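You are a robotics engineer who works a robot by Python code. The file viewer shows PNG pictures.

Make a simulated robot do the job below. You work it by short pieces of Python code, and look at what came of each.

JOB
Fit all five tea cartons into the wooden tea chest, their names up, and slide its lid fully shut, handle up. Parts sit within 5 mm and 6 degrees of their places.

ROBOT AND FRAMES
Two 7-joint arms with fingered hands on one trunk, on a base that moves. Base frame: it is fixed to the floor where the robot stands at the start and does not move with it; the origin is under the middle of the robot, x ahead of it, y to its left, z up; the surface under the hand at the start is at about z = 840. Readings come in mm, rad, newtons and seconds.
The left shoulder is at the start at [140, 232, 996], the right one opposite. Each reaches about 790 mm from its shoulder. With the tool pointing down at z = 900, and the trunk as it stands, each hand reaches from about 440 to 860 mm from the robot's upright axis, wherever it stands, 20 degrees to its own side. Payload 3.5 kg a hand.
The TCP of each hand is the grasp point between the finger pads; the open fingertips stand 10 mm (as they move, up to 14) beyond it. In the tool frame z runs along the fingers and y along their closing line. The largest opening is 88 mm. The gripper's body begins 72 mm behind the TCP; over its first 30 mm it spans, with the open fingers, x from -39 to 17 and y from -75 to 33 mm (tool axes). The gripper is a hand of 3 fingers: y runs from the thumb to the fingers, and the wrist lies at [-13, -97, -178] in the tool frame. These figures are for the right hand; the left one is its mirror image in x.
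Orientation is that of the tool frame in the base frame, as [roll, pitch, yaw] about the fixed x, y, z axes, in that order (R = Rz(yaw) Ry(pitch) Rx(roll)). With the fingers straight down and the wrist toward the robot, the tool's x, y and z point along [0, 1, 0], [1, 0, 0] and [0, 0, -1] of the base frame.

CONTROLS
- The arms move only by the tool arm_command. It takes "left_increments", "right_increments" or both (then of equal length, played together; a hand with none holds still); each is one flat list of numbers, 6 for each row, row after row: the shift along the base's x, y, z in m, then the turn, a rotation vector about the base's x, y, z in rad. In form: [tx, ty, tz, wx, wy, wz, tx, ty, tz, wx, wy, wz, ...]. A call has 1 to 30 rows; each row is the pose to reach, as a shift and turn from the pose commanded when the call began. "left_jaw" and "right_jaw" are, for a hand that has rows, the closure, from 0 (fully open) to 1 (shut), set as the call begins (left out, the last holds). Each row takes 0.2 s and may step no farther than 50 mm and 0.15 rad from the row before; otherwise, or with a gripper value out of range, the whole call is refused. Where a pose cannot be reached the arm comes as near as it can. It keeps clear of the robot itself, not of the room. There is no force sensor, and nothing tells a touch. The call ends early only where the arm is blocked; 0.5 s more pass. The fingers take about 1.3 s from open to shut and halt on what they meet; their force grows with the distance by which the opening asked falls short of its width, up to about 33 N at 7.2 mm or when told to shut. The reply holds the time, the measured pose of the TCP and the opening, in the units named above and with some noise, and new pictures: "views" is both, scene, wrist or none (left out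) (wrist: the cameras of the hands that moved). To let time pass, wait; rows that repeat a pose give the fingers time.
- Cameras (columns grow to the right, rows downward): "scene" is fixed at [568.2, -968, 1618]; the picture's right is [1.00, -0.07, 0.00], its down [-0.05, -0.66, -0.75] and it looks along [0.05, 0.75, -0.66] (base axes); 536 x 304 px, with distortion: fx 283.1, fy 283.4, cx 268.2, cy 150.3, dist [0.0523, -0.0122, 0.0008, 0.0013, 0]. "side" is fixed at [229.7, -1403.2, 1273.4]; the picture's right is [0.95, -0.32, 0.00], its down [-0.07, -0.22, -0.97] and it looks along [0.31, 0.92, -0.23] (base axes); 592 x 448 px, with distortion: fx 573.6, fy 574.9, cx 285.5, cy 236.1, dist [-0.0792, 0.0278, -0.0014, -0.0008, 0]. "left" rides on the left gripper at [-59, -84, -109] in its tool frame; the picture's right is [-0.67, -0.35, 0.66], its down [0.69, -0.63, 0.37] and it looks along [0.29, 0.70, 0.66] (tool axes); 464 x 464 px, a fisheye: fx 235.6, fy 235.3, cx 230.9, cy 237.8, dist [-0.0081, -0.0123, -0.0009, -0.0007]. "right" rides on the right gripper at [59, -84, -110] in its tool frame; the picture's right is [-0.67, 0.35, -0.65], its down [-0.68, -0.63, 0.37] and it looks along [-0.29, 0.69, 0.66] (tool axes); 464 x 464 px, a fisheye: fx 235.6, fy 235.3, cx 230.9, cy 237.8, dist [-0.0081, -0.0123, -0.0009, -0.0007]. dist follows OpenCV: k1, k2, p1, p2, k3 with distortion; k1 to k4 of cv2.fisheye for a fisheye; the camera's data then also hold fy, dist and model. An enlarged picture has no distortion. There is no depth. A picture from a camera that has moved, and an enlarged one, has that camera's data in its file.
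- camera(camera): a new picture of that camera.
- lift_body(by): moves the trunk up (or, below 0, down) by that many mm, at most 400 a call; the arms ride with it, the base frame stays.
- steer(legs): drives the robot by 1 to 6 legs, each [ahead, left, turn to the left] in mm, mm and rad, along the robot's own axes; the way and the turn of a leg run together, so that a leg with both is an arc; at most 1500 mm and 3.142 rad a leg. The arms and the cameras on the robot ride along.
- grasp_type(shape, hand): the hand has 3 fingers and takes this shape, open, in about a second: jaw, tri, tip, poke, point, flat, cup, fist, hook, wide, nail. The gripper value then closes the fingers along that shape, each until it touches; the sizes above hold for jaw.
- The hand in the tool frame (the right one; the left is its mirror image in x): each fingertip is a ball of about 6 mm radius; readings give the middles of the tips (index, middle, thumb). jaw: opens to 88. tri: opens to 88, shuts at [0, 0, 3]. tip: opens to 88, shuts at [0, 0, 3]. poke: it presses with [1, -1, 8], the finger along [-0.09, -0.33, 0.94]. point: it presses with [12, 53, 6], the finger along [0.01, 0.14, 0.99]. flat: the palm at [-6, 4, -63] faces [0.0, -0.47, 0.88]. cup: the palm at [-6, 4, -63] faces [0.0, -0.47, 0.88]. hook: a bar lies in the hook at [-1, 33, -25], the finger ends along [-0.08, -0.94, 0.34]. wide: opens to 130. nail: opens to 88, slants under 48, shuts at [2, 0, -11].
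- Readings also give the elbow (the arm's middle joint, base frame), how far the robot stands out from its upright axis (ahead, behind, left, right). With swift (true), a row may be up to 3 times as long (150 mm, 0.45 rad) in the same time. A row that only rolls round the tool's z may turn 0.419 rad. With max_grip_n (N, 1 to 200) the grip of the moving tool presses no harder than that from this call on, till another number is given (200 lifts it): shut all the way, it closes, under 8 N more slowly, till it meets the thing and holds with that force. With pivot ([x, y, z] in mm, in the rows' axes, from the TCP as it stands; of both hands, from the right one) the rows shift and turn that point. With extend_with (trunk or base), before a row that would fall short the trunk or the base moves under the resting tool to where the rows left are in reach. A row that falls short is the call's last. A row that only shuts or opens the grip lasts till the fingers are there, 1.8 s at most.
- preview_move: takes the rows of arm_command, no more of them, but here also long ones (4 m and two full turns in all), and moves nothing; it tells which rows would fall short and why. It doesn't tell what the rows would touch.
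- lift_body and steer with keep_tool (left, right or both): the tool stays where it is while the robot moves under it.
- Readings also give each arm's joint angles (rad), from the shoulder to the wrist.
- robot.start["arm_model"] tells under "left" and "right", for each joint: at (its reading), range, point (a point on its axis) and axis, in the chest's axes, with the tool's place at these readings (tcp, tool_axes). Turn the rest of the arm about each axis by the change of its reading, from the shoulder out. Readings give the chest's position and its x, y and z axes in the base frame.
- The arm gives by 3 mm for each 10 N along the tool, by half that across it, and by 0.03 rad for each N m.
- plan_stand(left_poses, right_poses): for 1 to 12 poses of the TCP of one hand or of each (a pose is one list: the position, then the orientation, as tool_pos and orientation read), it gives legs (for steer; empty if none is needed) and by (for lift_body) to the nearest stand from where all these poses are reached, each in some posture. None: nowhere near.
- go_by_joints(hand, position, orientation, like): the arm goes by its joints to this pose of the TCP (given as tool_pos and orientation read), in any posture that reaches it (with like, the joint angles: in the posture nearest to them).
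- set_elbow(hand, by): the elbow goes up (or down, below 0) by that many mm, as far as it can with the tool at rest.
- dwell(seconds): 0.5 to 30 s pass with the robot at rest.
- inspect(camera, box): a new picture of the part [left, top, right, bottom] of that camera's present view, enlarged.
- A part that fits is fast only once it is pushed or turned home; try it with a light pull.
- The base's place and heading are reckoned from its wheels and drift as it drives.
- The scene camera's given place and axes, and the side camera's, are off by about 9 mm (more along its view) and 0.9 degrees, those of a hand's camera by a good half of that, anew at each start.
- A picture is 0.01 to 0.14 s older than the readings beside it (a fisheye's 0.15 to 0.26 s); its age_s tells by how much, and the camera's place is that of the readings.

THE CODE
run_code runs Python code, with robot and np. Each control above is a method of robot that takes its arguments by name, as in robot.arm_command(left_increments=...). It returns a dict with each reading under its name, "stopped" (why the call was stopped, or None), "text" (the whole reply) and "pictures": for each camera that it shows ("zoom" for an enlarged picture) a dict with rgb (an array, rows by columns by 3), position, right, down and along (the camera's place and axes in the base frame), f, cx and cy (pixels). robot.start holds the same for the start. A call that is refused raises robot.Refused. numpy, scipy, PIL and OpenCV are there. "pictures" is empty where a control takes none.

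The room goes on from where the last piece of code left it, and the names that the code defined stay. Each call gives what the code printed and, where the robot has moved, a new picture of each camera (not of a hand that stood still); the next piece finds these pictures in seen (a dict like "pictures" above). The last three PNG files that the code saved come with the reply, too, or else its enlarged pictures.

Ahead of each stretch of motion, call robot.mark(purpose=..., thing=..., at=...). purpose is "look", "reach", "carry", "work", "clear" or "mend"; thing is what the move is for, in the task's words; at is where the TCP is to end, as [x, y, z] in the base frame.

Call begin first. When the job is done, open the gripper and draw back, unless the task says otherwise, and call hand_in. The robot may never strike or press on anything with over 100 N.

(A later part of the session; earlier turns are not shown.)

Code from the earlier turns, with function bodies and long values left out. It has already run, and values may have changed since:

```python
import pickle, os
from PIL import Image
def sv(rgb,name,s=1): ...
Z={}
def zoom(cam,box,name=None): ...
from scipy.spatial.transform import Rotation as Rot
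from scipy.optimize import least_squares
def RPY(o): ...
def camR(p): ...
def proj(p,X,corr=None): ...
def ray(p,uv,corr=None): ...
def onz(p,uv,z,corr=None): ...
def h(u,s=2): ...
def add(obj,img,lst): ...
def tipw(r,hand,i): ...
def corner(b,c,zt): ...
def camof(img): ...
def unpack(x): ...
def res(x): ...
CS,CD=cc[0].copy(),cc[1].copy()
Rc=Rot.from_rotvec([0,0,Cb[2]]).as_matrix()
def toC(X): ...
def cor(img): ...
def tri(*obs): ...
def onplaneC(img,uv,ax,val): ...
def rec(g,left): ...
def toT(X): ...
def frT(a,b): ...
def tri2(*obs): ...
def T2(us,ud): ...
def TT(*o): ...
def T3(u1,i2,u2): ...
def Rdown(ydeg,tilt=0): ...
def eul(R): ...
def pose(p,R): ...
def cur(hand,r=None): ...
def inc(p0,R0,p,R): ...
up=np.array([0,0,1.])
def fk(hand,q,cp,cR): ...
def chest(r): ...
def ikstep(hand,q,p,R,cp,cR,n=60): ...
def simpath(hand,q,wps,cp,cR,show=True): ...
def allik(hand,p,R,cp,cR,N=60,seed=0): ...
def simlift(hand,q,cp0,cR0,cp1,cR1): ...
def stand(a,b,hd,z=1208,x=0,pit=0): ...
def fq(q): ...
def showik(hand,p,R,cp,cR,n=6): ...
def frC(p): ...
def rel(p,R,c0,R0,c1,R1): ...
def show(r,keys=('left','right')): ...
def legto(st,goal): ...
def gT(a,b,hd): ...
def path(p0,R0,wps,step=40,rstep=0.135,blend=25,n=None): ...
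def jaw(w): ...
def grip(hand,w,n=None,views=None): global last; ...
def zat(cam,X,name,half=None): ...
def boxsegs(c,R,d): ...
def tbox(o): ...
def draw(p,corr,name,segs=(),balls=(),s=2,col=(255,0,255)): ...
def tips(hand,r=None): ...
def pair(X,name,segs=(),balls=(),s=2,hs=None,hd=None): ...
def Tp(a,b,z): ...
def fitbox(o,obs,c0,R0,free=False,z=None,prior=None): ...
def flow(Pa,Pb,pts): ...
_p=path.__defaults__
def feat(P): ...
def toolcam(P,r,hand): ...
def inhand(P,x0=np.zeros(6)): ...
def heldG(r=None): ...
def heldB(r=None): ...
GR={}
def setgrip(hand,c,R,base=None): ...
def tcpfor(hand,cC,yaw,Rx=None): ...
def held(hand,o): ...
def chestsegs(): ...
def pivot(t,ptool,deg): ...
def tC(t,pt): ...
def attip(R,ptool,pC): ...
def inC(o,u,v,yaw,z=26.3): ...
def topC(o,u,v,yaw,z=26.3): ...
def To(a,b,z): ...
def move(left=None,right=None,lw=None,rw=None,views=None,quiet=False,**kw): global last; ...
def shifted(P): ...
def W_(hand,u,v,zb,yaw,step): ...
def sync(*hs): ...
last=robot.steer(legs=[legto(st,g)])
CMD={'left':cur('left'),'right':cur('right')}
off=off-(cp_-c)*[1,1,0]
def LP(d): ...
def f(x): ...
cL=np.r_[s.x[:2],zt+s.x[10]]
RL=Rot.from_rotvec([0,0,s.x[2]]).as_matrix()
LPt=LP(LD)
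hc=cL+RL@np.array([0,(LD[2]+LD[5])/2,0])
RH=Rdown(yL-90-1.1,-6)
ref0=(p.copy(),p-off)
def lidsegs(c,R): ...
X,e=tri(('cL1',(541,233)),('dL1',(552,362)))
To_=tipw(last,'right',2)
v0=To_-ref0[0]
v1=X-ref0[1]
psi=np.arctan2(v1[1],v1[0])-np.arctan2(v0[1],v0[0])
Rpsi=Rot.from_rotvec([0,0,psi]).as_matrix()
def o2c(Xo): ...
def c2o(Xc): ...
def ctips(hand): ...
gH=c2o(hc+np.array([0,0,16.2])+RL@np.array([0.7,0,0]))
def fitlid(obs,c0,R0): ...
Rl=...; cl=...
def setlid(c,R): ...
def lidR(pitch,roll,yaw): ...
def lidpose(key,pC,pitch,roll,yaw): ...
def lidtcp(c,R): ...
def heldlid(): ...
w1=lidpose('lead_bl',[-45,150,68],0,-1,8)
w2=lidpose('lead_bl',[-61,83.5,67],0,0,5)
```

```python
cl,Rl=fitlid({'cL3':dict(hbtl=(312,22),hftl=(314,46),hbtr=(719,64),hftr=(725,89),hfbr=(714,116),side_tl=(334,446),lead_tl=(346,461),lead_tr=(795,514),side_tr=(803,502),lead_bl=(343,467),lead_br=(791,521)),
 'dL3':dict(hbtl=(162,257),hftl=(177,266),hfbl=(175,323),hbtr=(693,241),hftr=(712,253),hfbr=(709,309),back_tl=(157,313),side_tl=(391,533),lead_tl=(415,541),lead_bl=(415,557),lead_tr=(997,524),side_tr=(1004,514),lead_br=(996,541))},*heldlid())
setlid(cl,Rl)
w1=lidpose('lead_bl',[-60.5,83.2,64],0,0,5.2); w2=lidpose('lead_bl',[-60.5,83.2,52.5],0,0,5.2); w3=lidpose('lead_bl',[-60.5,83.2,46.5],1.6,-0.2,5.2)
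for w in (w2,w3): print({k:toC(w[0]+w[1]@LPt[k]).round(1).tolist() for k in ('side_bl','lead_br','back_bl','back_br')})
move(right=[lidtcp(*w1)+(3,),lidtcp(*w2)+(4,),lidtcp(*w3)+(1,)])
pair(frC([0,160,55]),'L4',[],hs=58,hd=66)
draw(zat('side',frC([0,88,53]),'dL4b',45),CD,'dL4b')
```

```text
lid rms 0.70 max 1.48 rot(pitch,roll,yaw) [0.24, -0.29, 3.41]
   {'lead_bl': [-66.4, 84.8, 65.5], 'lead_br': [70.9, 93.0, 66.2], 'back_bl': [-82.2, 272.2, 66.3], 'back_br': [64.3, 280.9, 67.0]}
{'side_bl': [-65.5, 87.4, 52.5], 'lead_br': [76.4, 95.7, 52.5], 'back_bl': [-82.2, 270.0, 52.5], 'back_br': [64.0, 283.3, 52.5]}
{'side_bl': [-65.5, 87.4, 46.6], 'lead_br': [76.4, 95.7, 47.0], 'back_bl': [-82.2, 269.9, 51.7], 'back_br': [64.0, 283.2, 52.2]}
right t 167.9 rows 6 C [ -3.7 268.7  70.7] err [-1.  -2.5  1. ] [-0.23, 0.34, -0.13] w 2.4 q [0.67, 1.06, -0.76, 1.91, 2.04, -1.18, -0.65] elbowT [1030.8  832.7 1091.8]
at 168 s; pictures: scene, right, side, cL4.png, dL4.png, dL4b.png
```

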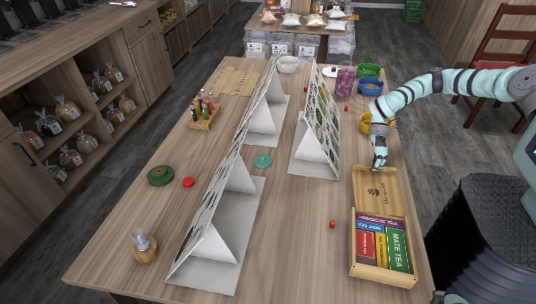

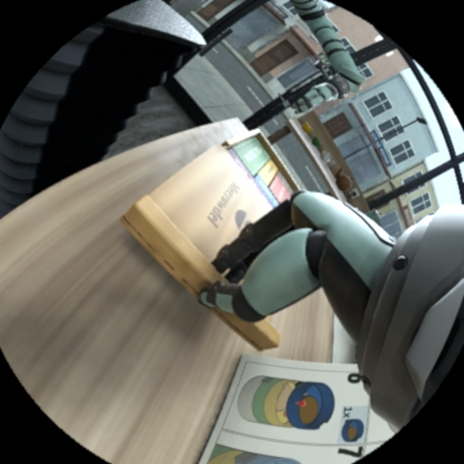

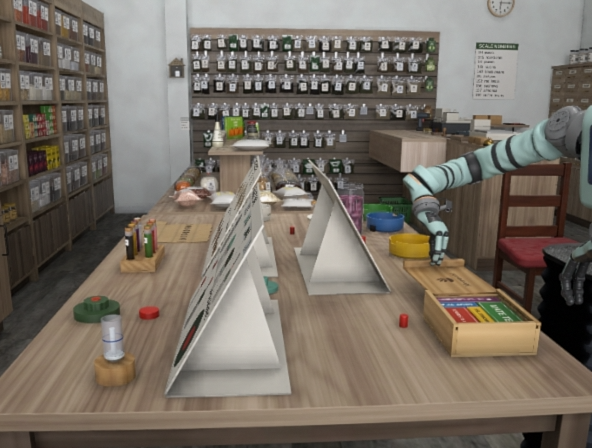

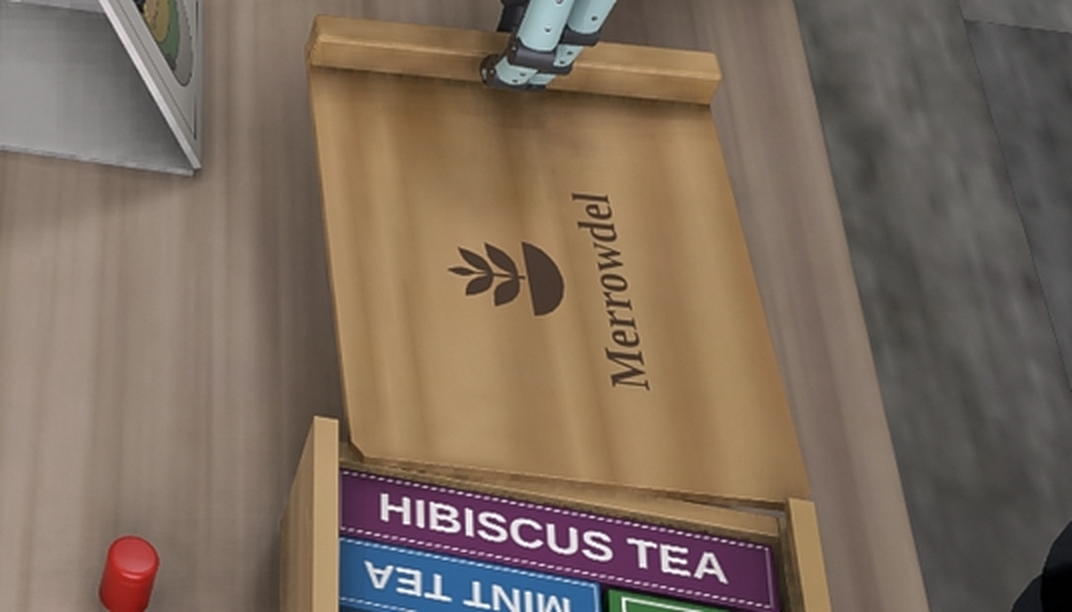

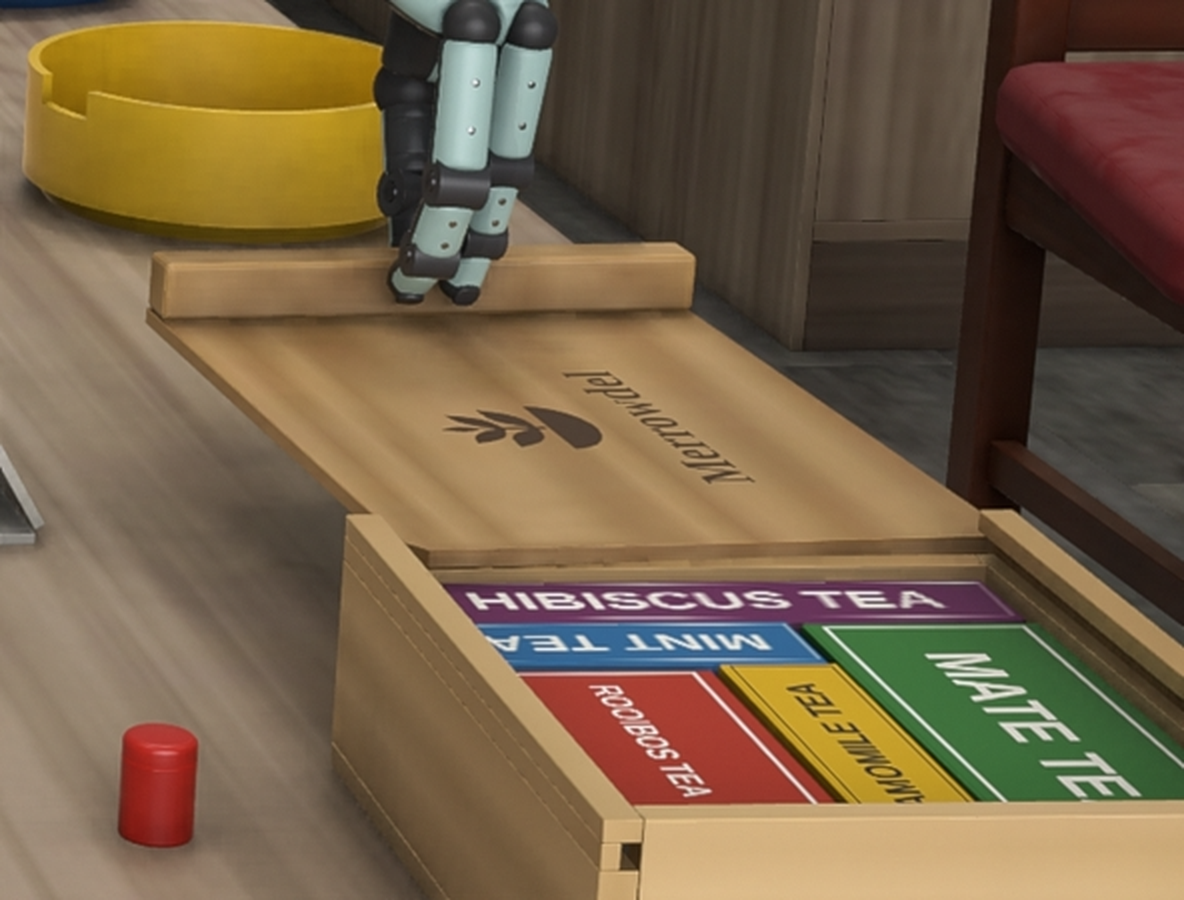

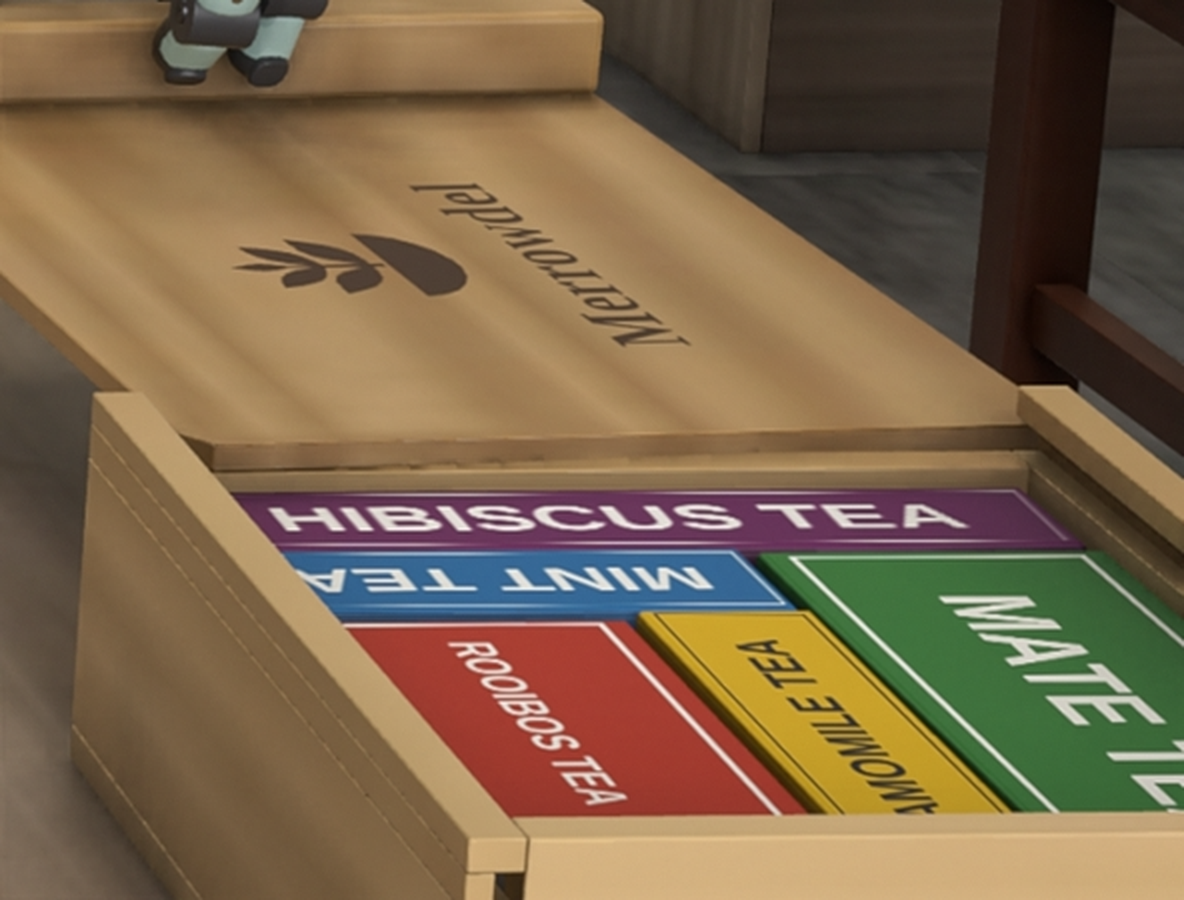

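```python
c0,R0=heldlid()
print({k:toC(c0+R0@LPt[k]).round(1).tolist() for k in ('lead_bl','lead_br','back_bl','back_br')})
obs={'cL4':dict(hbtl=(315,15),hftl=(318,39),hbtr=(714,51),hftr=(722,76),hfbr=(711,105),side_tl=(351,441),lead_tl=(364,456)),
'dL4':dict(hbtl=(152,253),hftl=(166,262),hfbl=(164,319),hbtr=(676,241),hftr=(695,254),hfbr=(692,309),back_tl=(147,309),lead_tl=(428,550),lead_bl=(429,567)),
'dL4b':dict(lead_tl=(214,443),lead_bl=(215,471))}
c4,R4=fitlid(obs,c0,R0)
draw(Z['cL4'],CS,'a1',lidsegs(c4,R4)+chestsegs()); draw(Z['dL4'],CD,'a2',lidsegs(c4,R4)+chestsegs()); draw(Z['dL4b'],CD,'a3',lidsegs(c4,R4))
```

```text
{'lead_bl': [-60.5, 83.2, 46.5], 'lead_br': [76.4, 95.7, 47.0], 'back_bl': [-82.2, 269.9, 51.7], 'back_br': [64.0, 283.2, 52.2]}
lid rms 0.63 max 1.32 rot(pitch,roll,yaw) [0.78, 0.59, 5.2]
   {'lead_bl': [-60.9, 83.7, 50.7], 'lead_br': [76.0, 96.2, 49.3], 'back_bl': [-82.5, 270.5, 53.3], 'back_br': [63.6, 283.8, 51.8]}
at 168 s; pictures: a1.png, a2.png, a3.png
```

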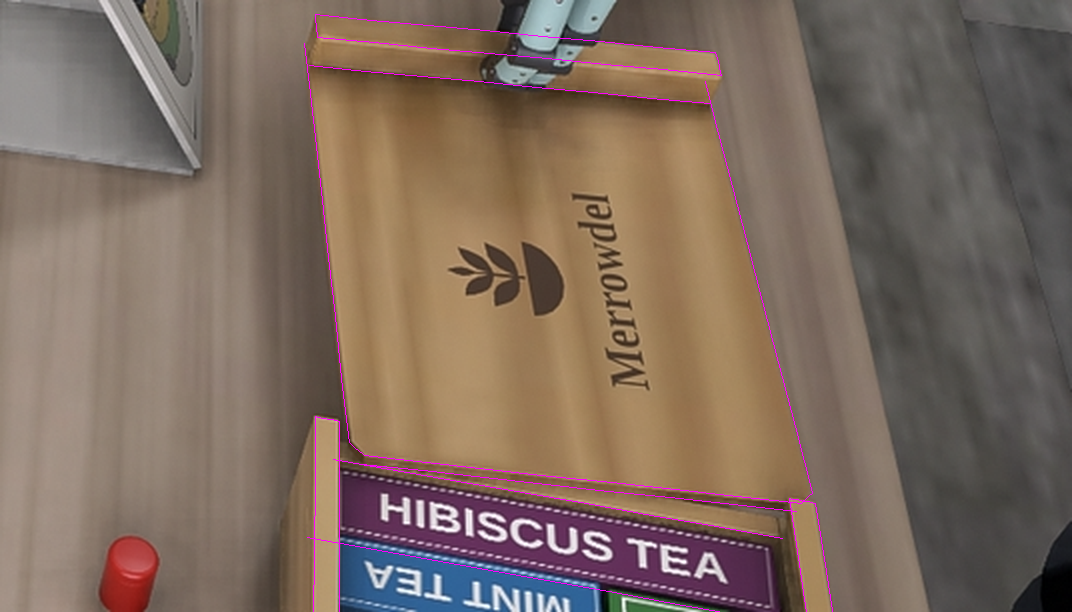

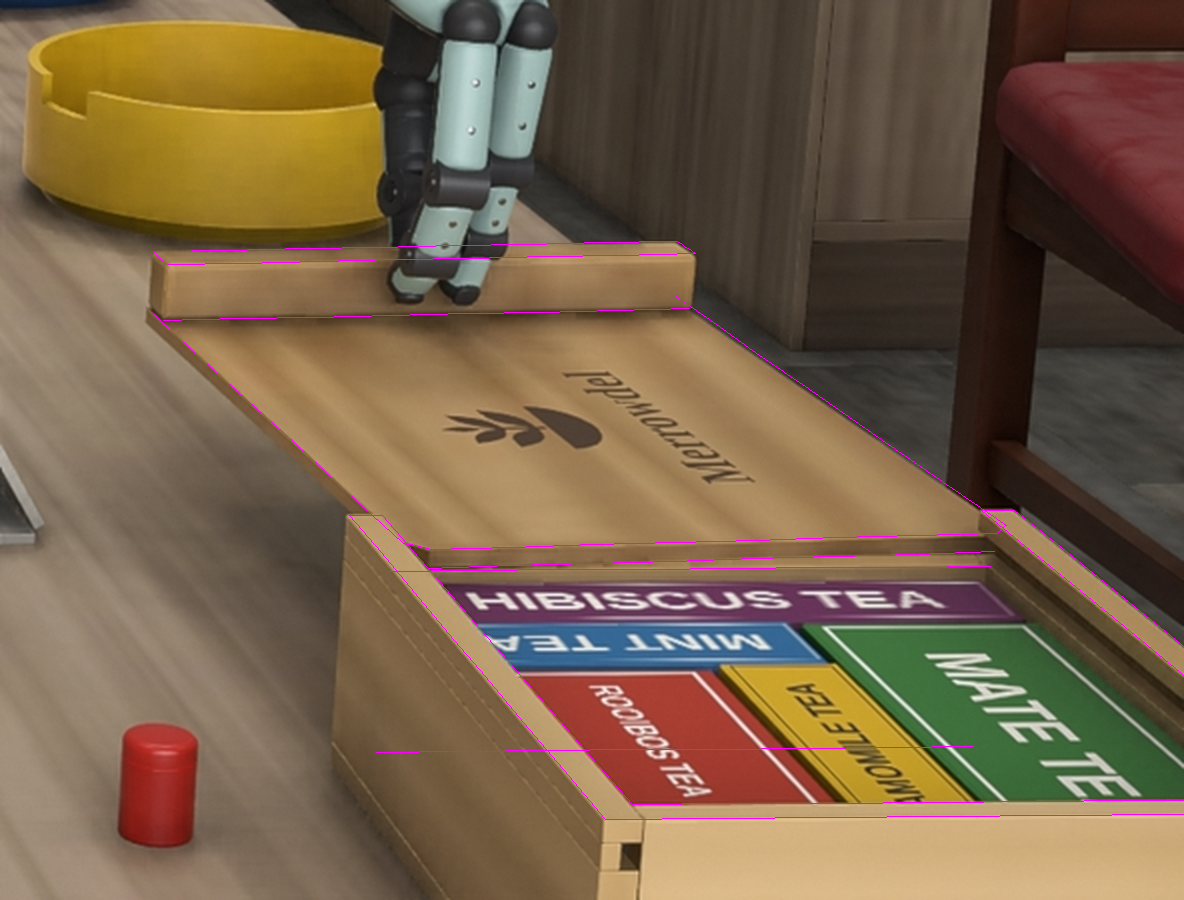

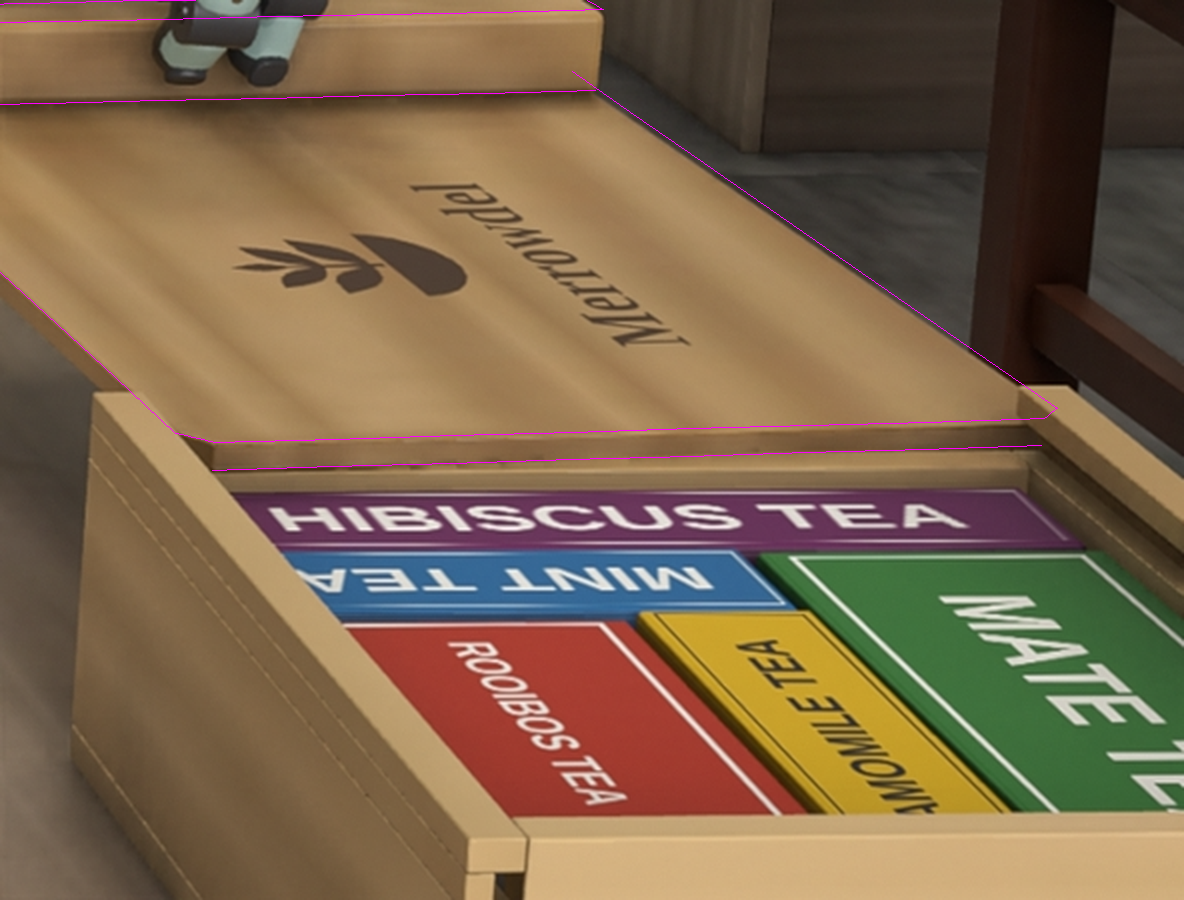

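```python
a=zat('side',frC([-45,86,52]),'dN1',22); b=zat('side',frC([45,90,52]),'dN2',22)
draw(a,CD,'dN1',[]); draw(b,CD,'dN2',[])
r=robot.camera(camera='right'); Z['rN']=r['pictures']['right']; Image.fromarray(Z['rN']['rgb']).resize((928,928),Image.LANCZOS).save('rN.png')
```

```text
at 168 s; pictures: dN1.png, dN2.png, rN.png
```

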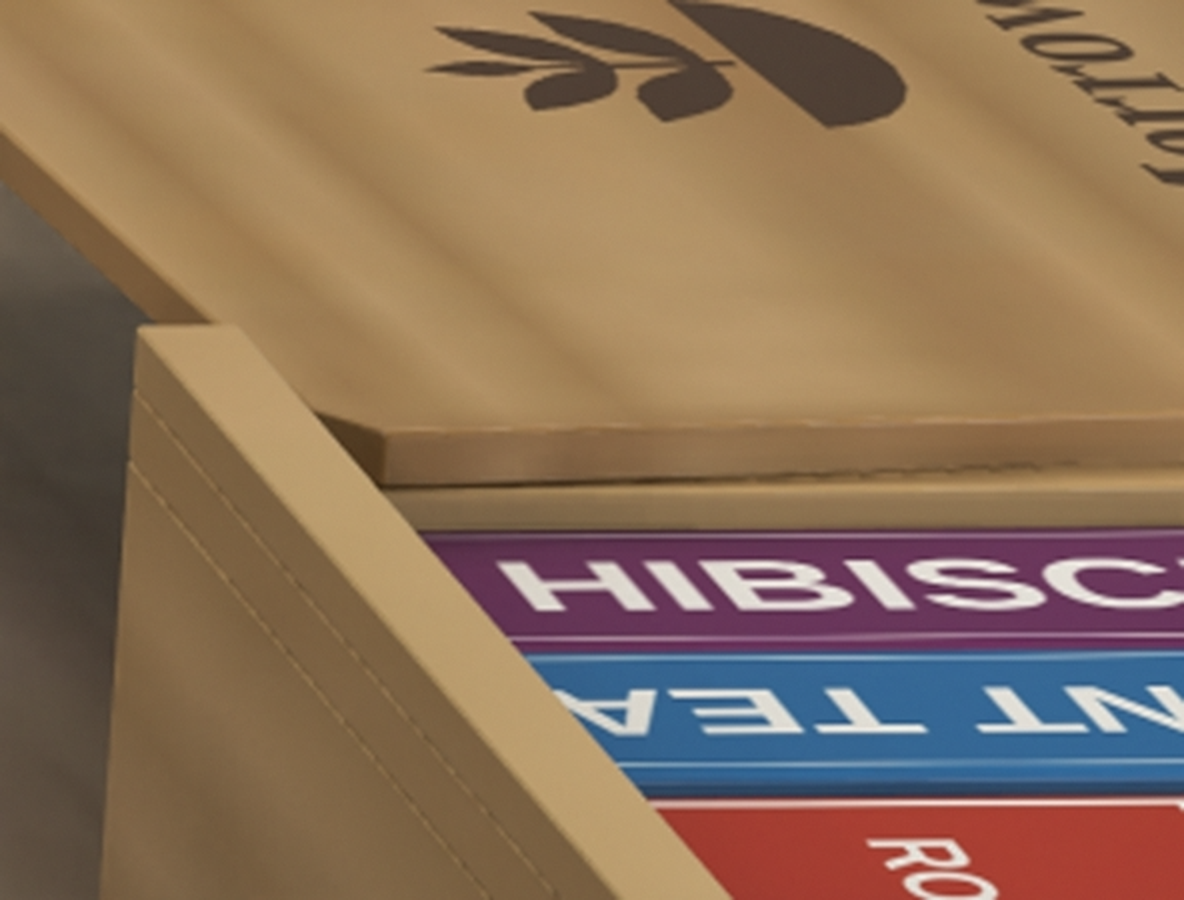

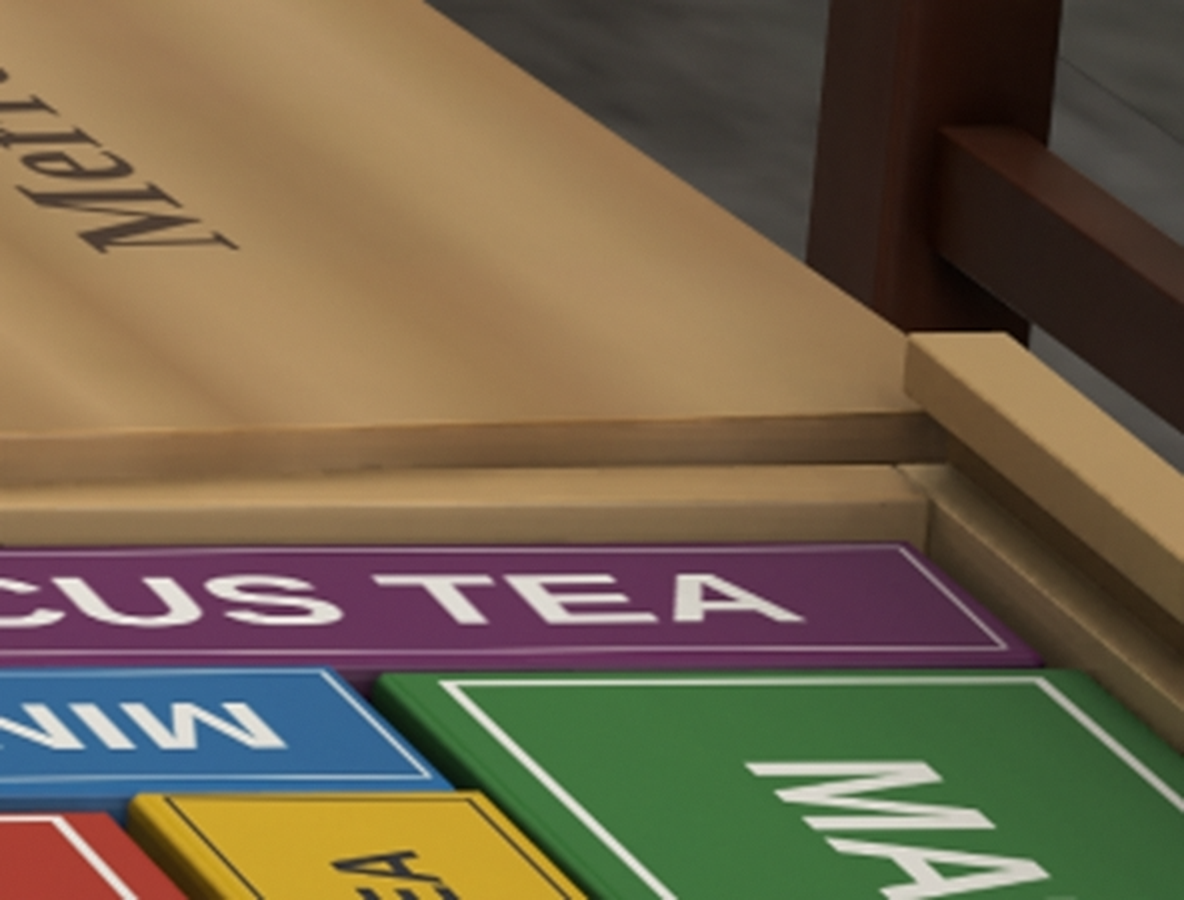

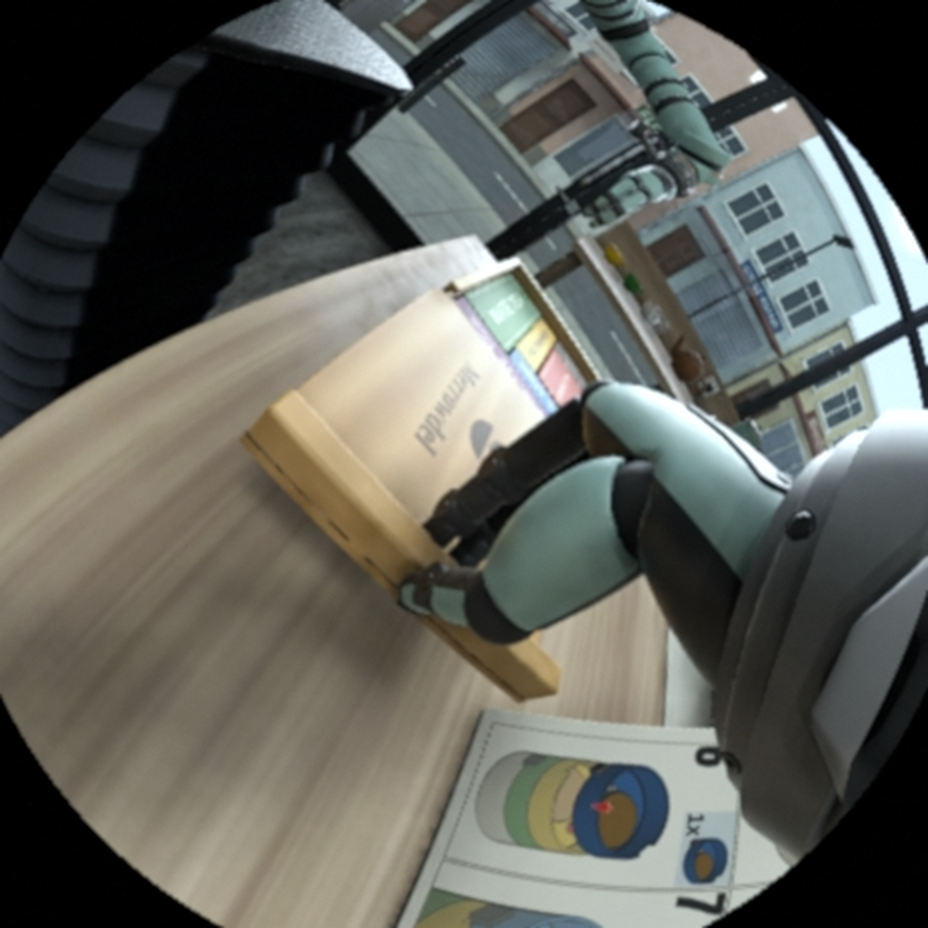

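```python
c,R=lidpose('lead_bl',[-68.1,83.2,46.3],1.6,-0.45,4.0)
p,Rt=lidtcp(c,R)
robot.mark(purpose='work',thing='slide the chest lid into its grooves',at=[float(v) for v in p])
move(right=[(p,Rt,3.0)])
X=frC([0,150,55]); pair(X,'L5',hs=45,hd=60)
a=zat('side',frC([0,88,52]),'dL5b',40); draw(a,CD,'dL5b',[])
os.remove('dL5.png') if False else None
```

```text
right t 168.7 rows 2 C [ -8.1 268.   71.3] err [-1.4 -1.9  1.5] [-0.13, -0.07, -0.09] w 2.4 q [0.69, 1.05, -0.77, 1.9, 2.04, -1.18, -0.63] elbowT [1027.3  830.  1093.7]
at 169 s; pictures: scene, right, side, cL5.png, dL5.png, dL5b.png
```

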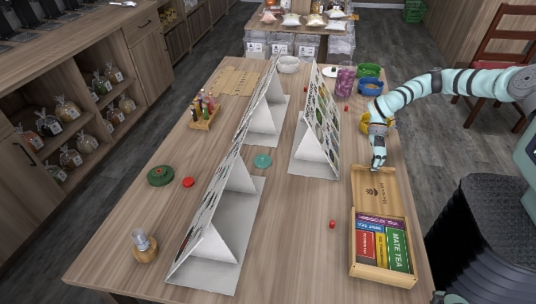

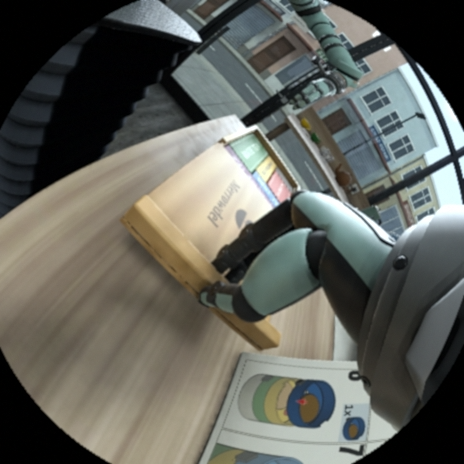

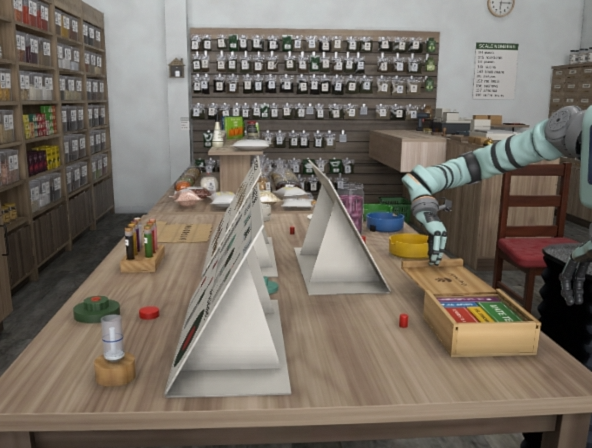

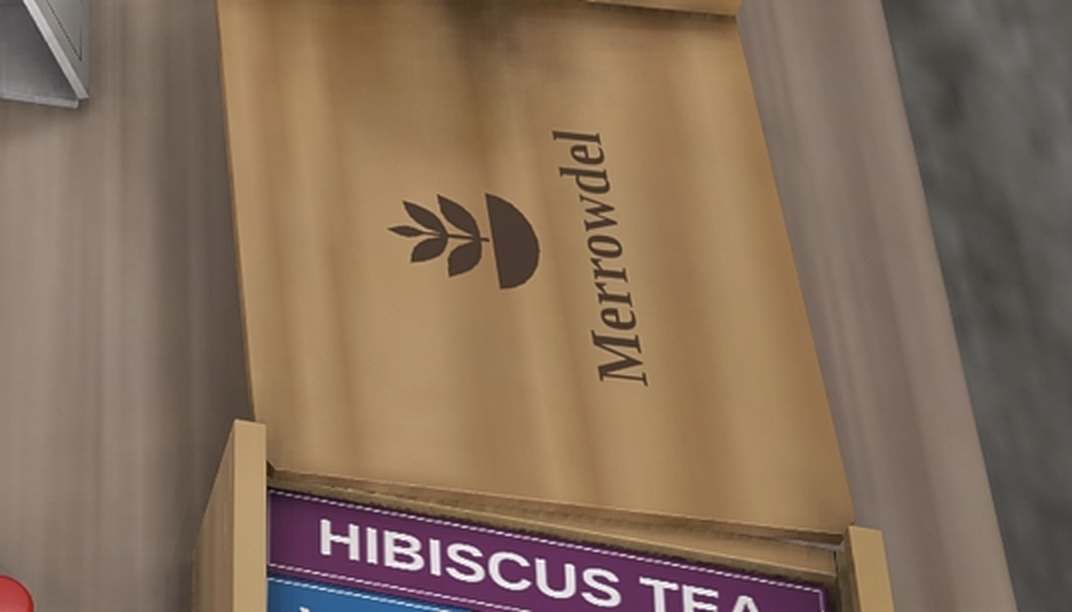

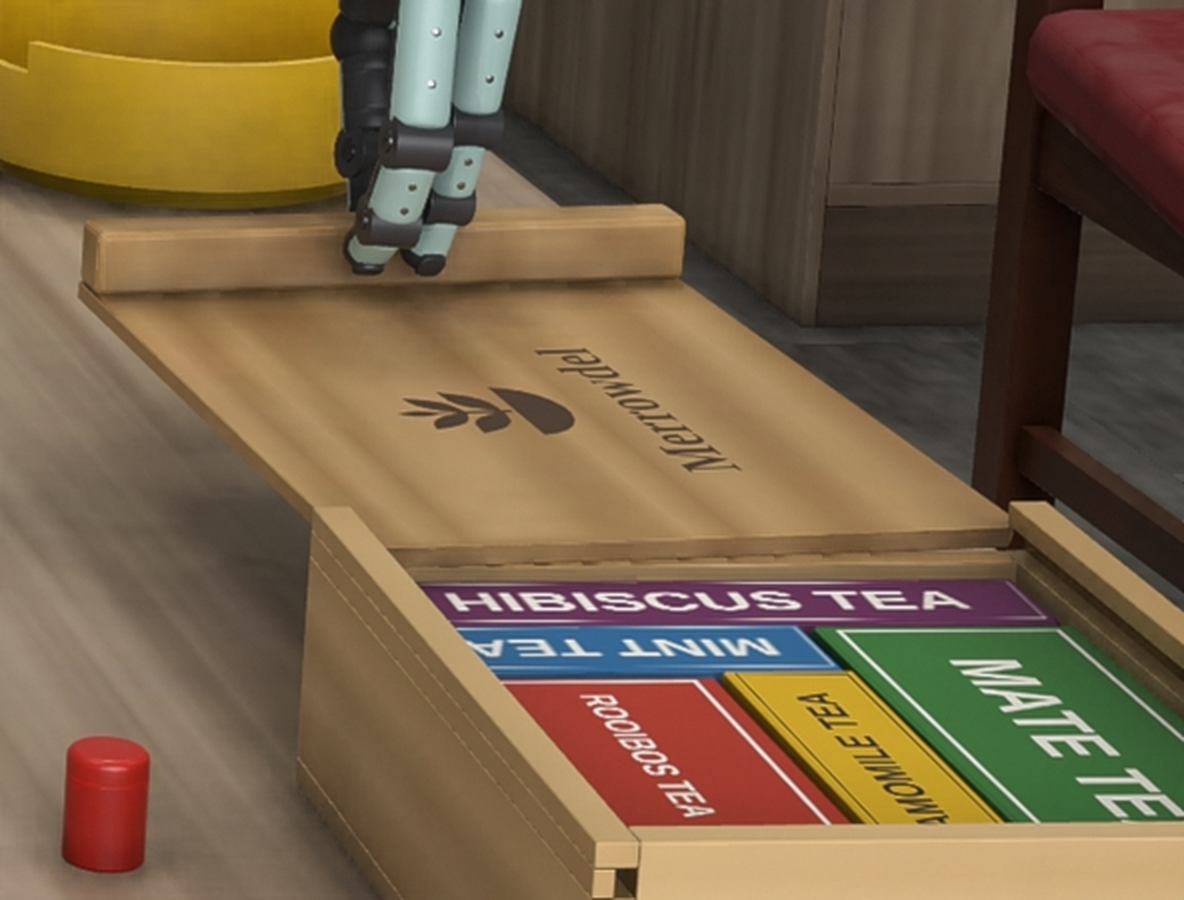

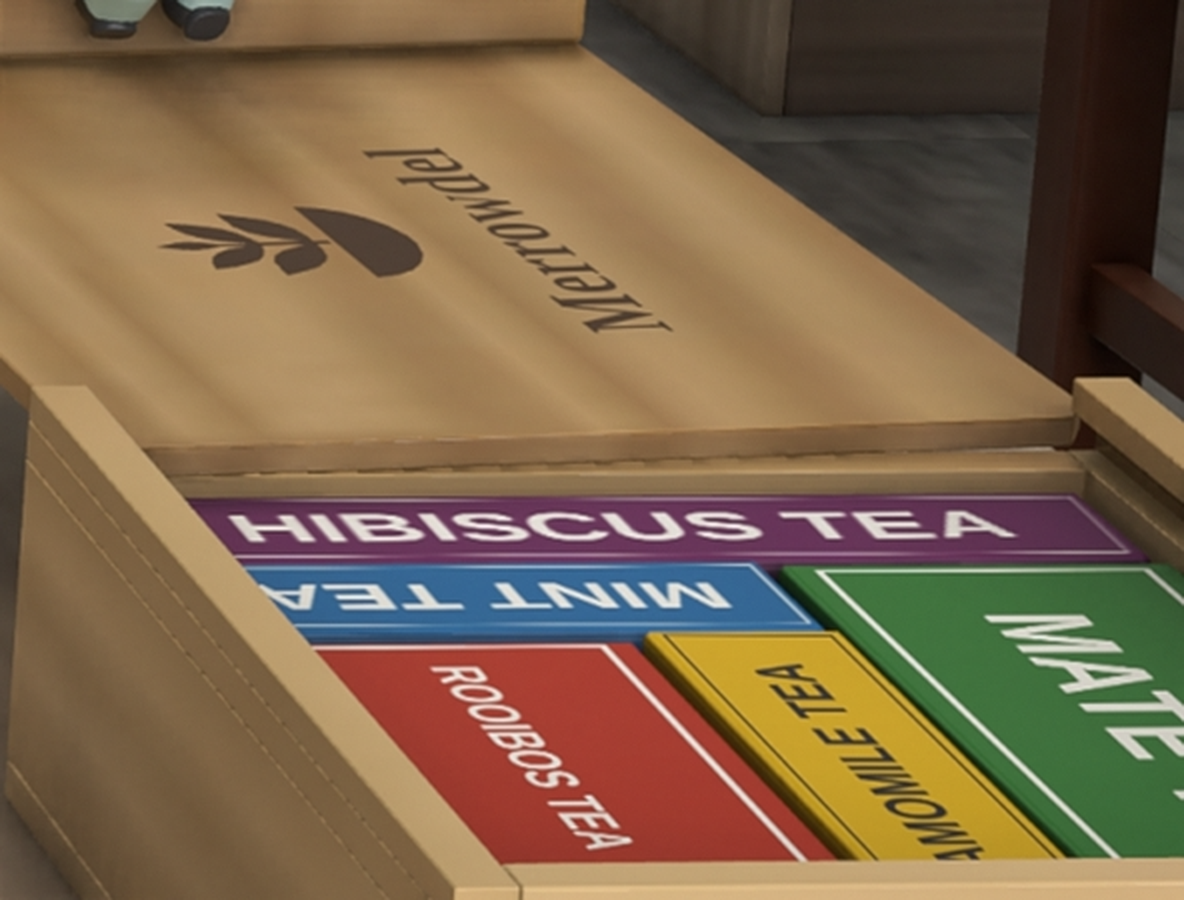

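```python
obs={'cL5':dict(lead_tl=(275,468),hfbr=(738,15)),
'dL5':dict(hbtl=(85,220),hftl=(100,232),hfbl=(97,294),hbtr=(665,204),hftr=(685,217),hfbr=(682,278),back_tl=(79,283),lead_tr=(1008,527)),
'dL5b':dict(lead_tr=(1074,416),lead_br=(1072,444),hfbr=(582,43))}
c5,R5=fitlid(obs,c4,R4)
draw(Z['cL5'],CS,'a1',lidsegs(c5,R5)+chestsegs()); 
a=zat('side',frC([66,90,52]),'dN3',16); draw(a,CD,'dN3',[])
a=zat('scene',frC([0,90,52]),'cN3',32); draw(a,CS,'cN3',[])
```

```text
lid rms 0.78 max 1.50 rot(pitch,roll,yaw) [0.84, 0.01, 4.57]
   {'lead_bl': [-66.3, 82.8, 50.3], 'lead_br': [70.8, 93.8, 50.3], 'back_bl': [-85.9, 269.8, 53.1], 'back_br': [60.4, 281.5, 53.0]}
at 169 s; pictures: a1.png, dN3.png, cN3.png
```

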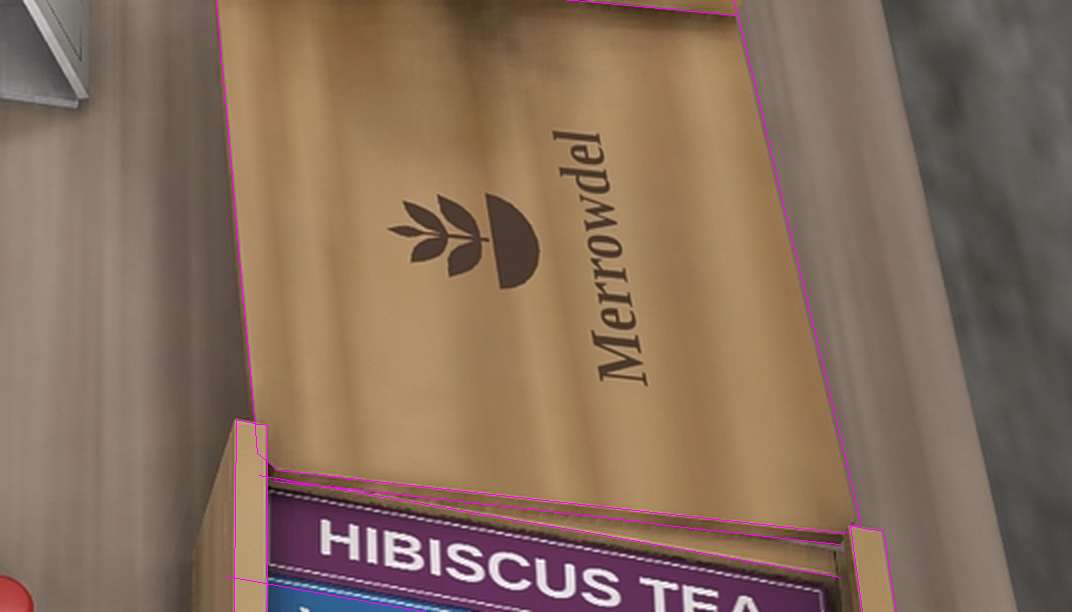

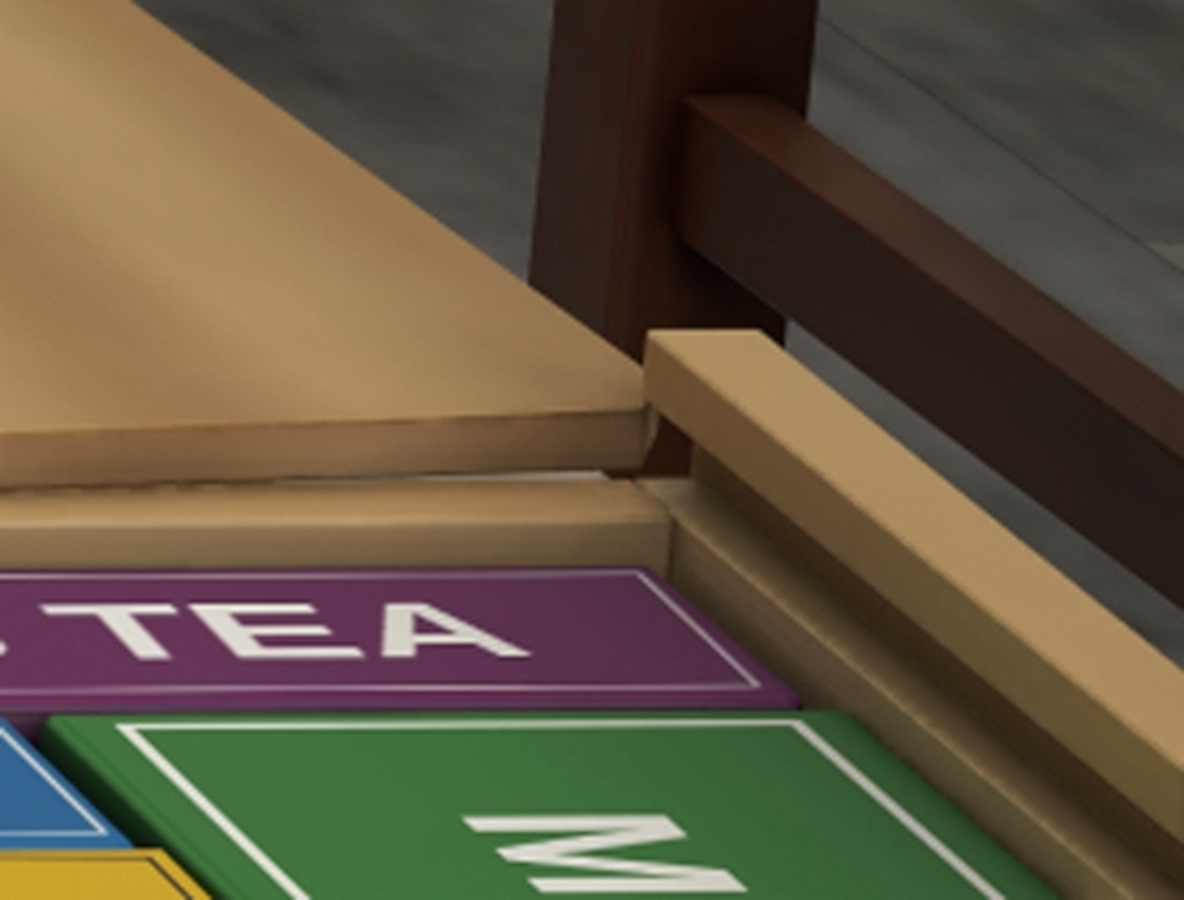

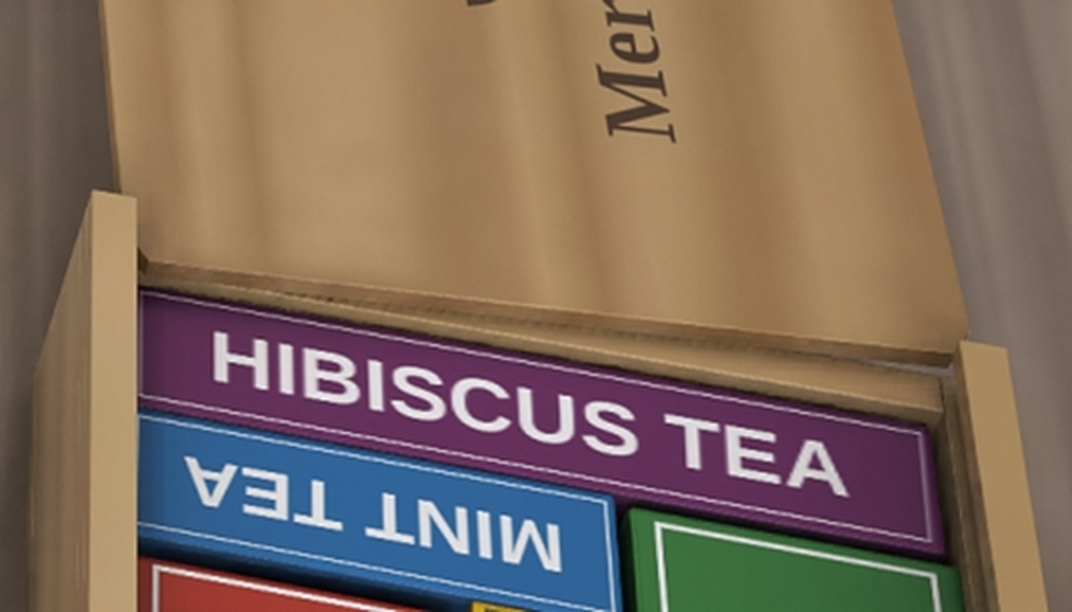

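```python
w1=lidtcp(*lidpose('lead_bl',[-69.0,81.5,46.3],1.5,-0.4,2.0))
w2=lidtcp(*lidpose('lead_bl',[-68.8,75,46.5],1.35,-0.35,0.3))
w3=lidtcp(*lidpose([0,0,0],[0.2,62,47.6],1.0,-0.3,0))
robot.mark(purpose='work',thing='slide the chest lid into its grooves',at=[float(v) for v in w3[0]])
move(right=[(*w1,3.5),(*w2,3.5),(*w3,4.5)])
c,R=heldlid()
X=frC([0,150,55]); pair(X,'L6',lidsegs(c,R)+chestsegs(),hs=58,hd=66)
a=zat('side',frC([0,70,52]),'dL6b',44); draw(a,CD,'dL6b',[])
```

```text
right t 170.7 rows 9 C [  4.7 242.8  69.9] err [-0.6 -1.7  1.2] [-0.08, 0.23, 0.12] w 2.4 q [0.67, 1.03, -0.79, 1.99, 1.87, -1.09, -0.48] elbowT [1027.2  829.3 1085.7]
at 171 s; pictures: scene, right, side, cL6.png, dL6.png, dL6b.png
```

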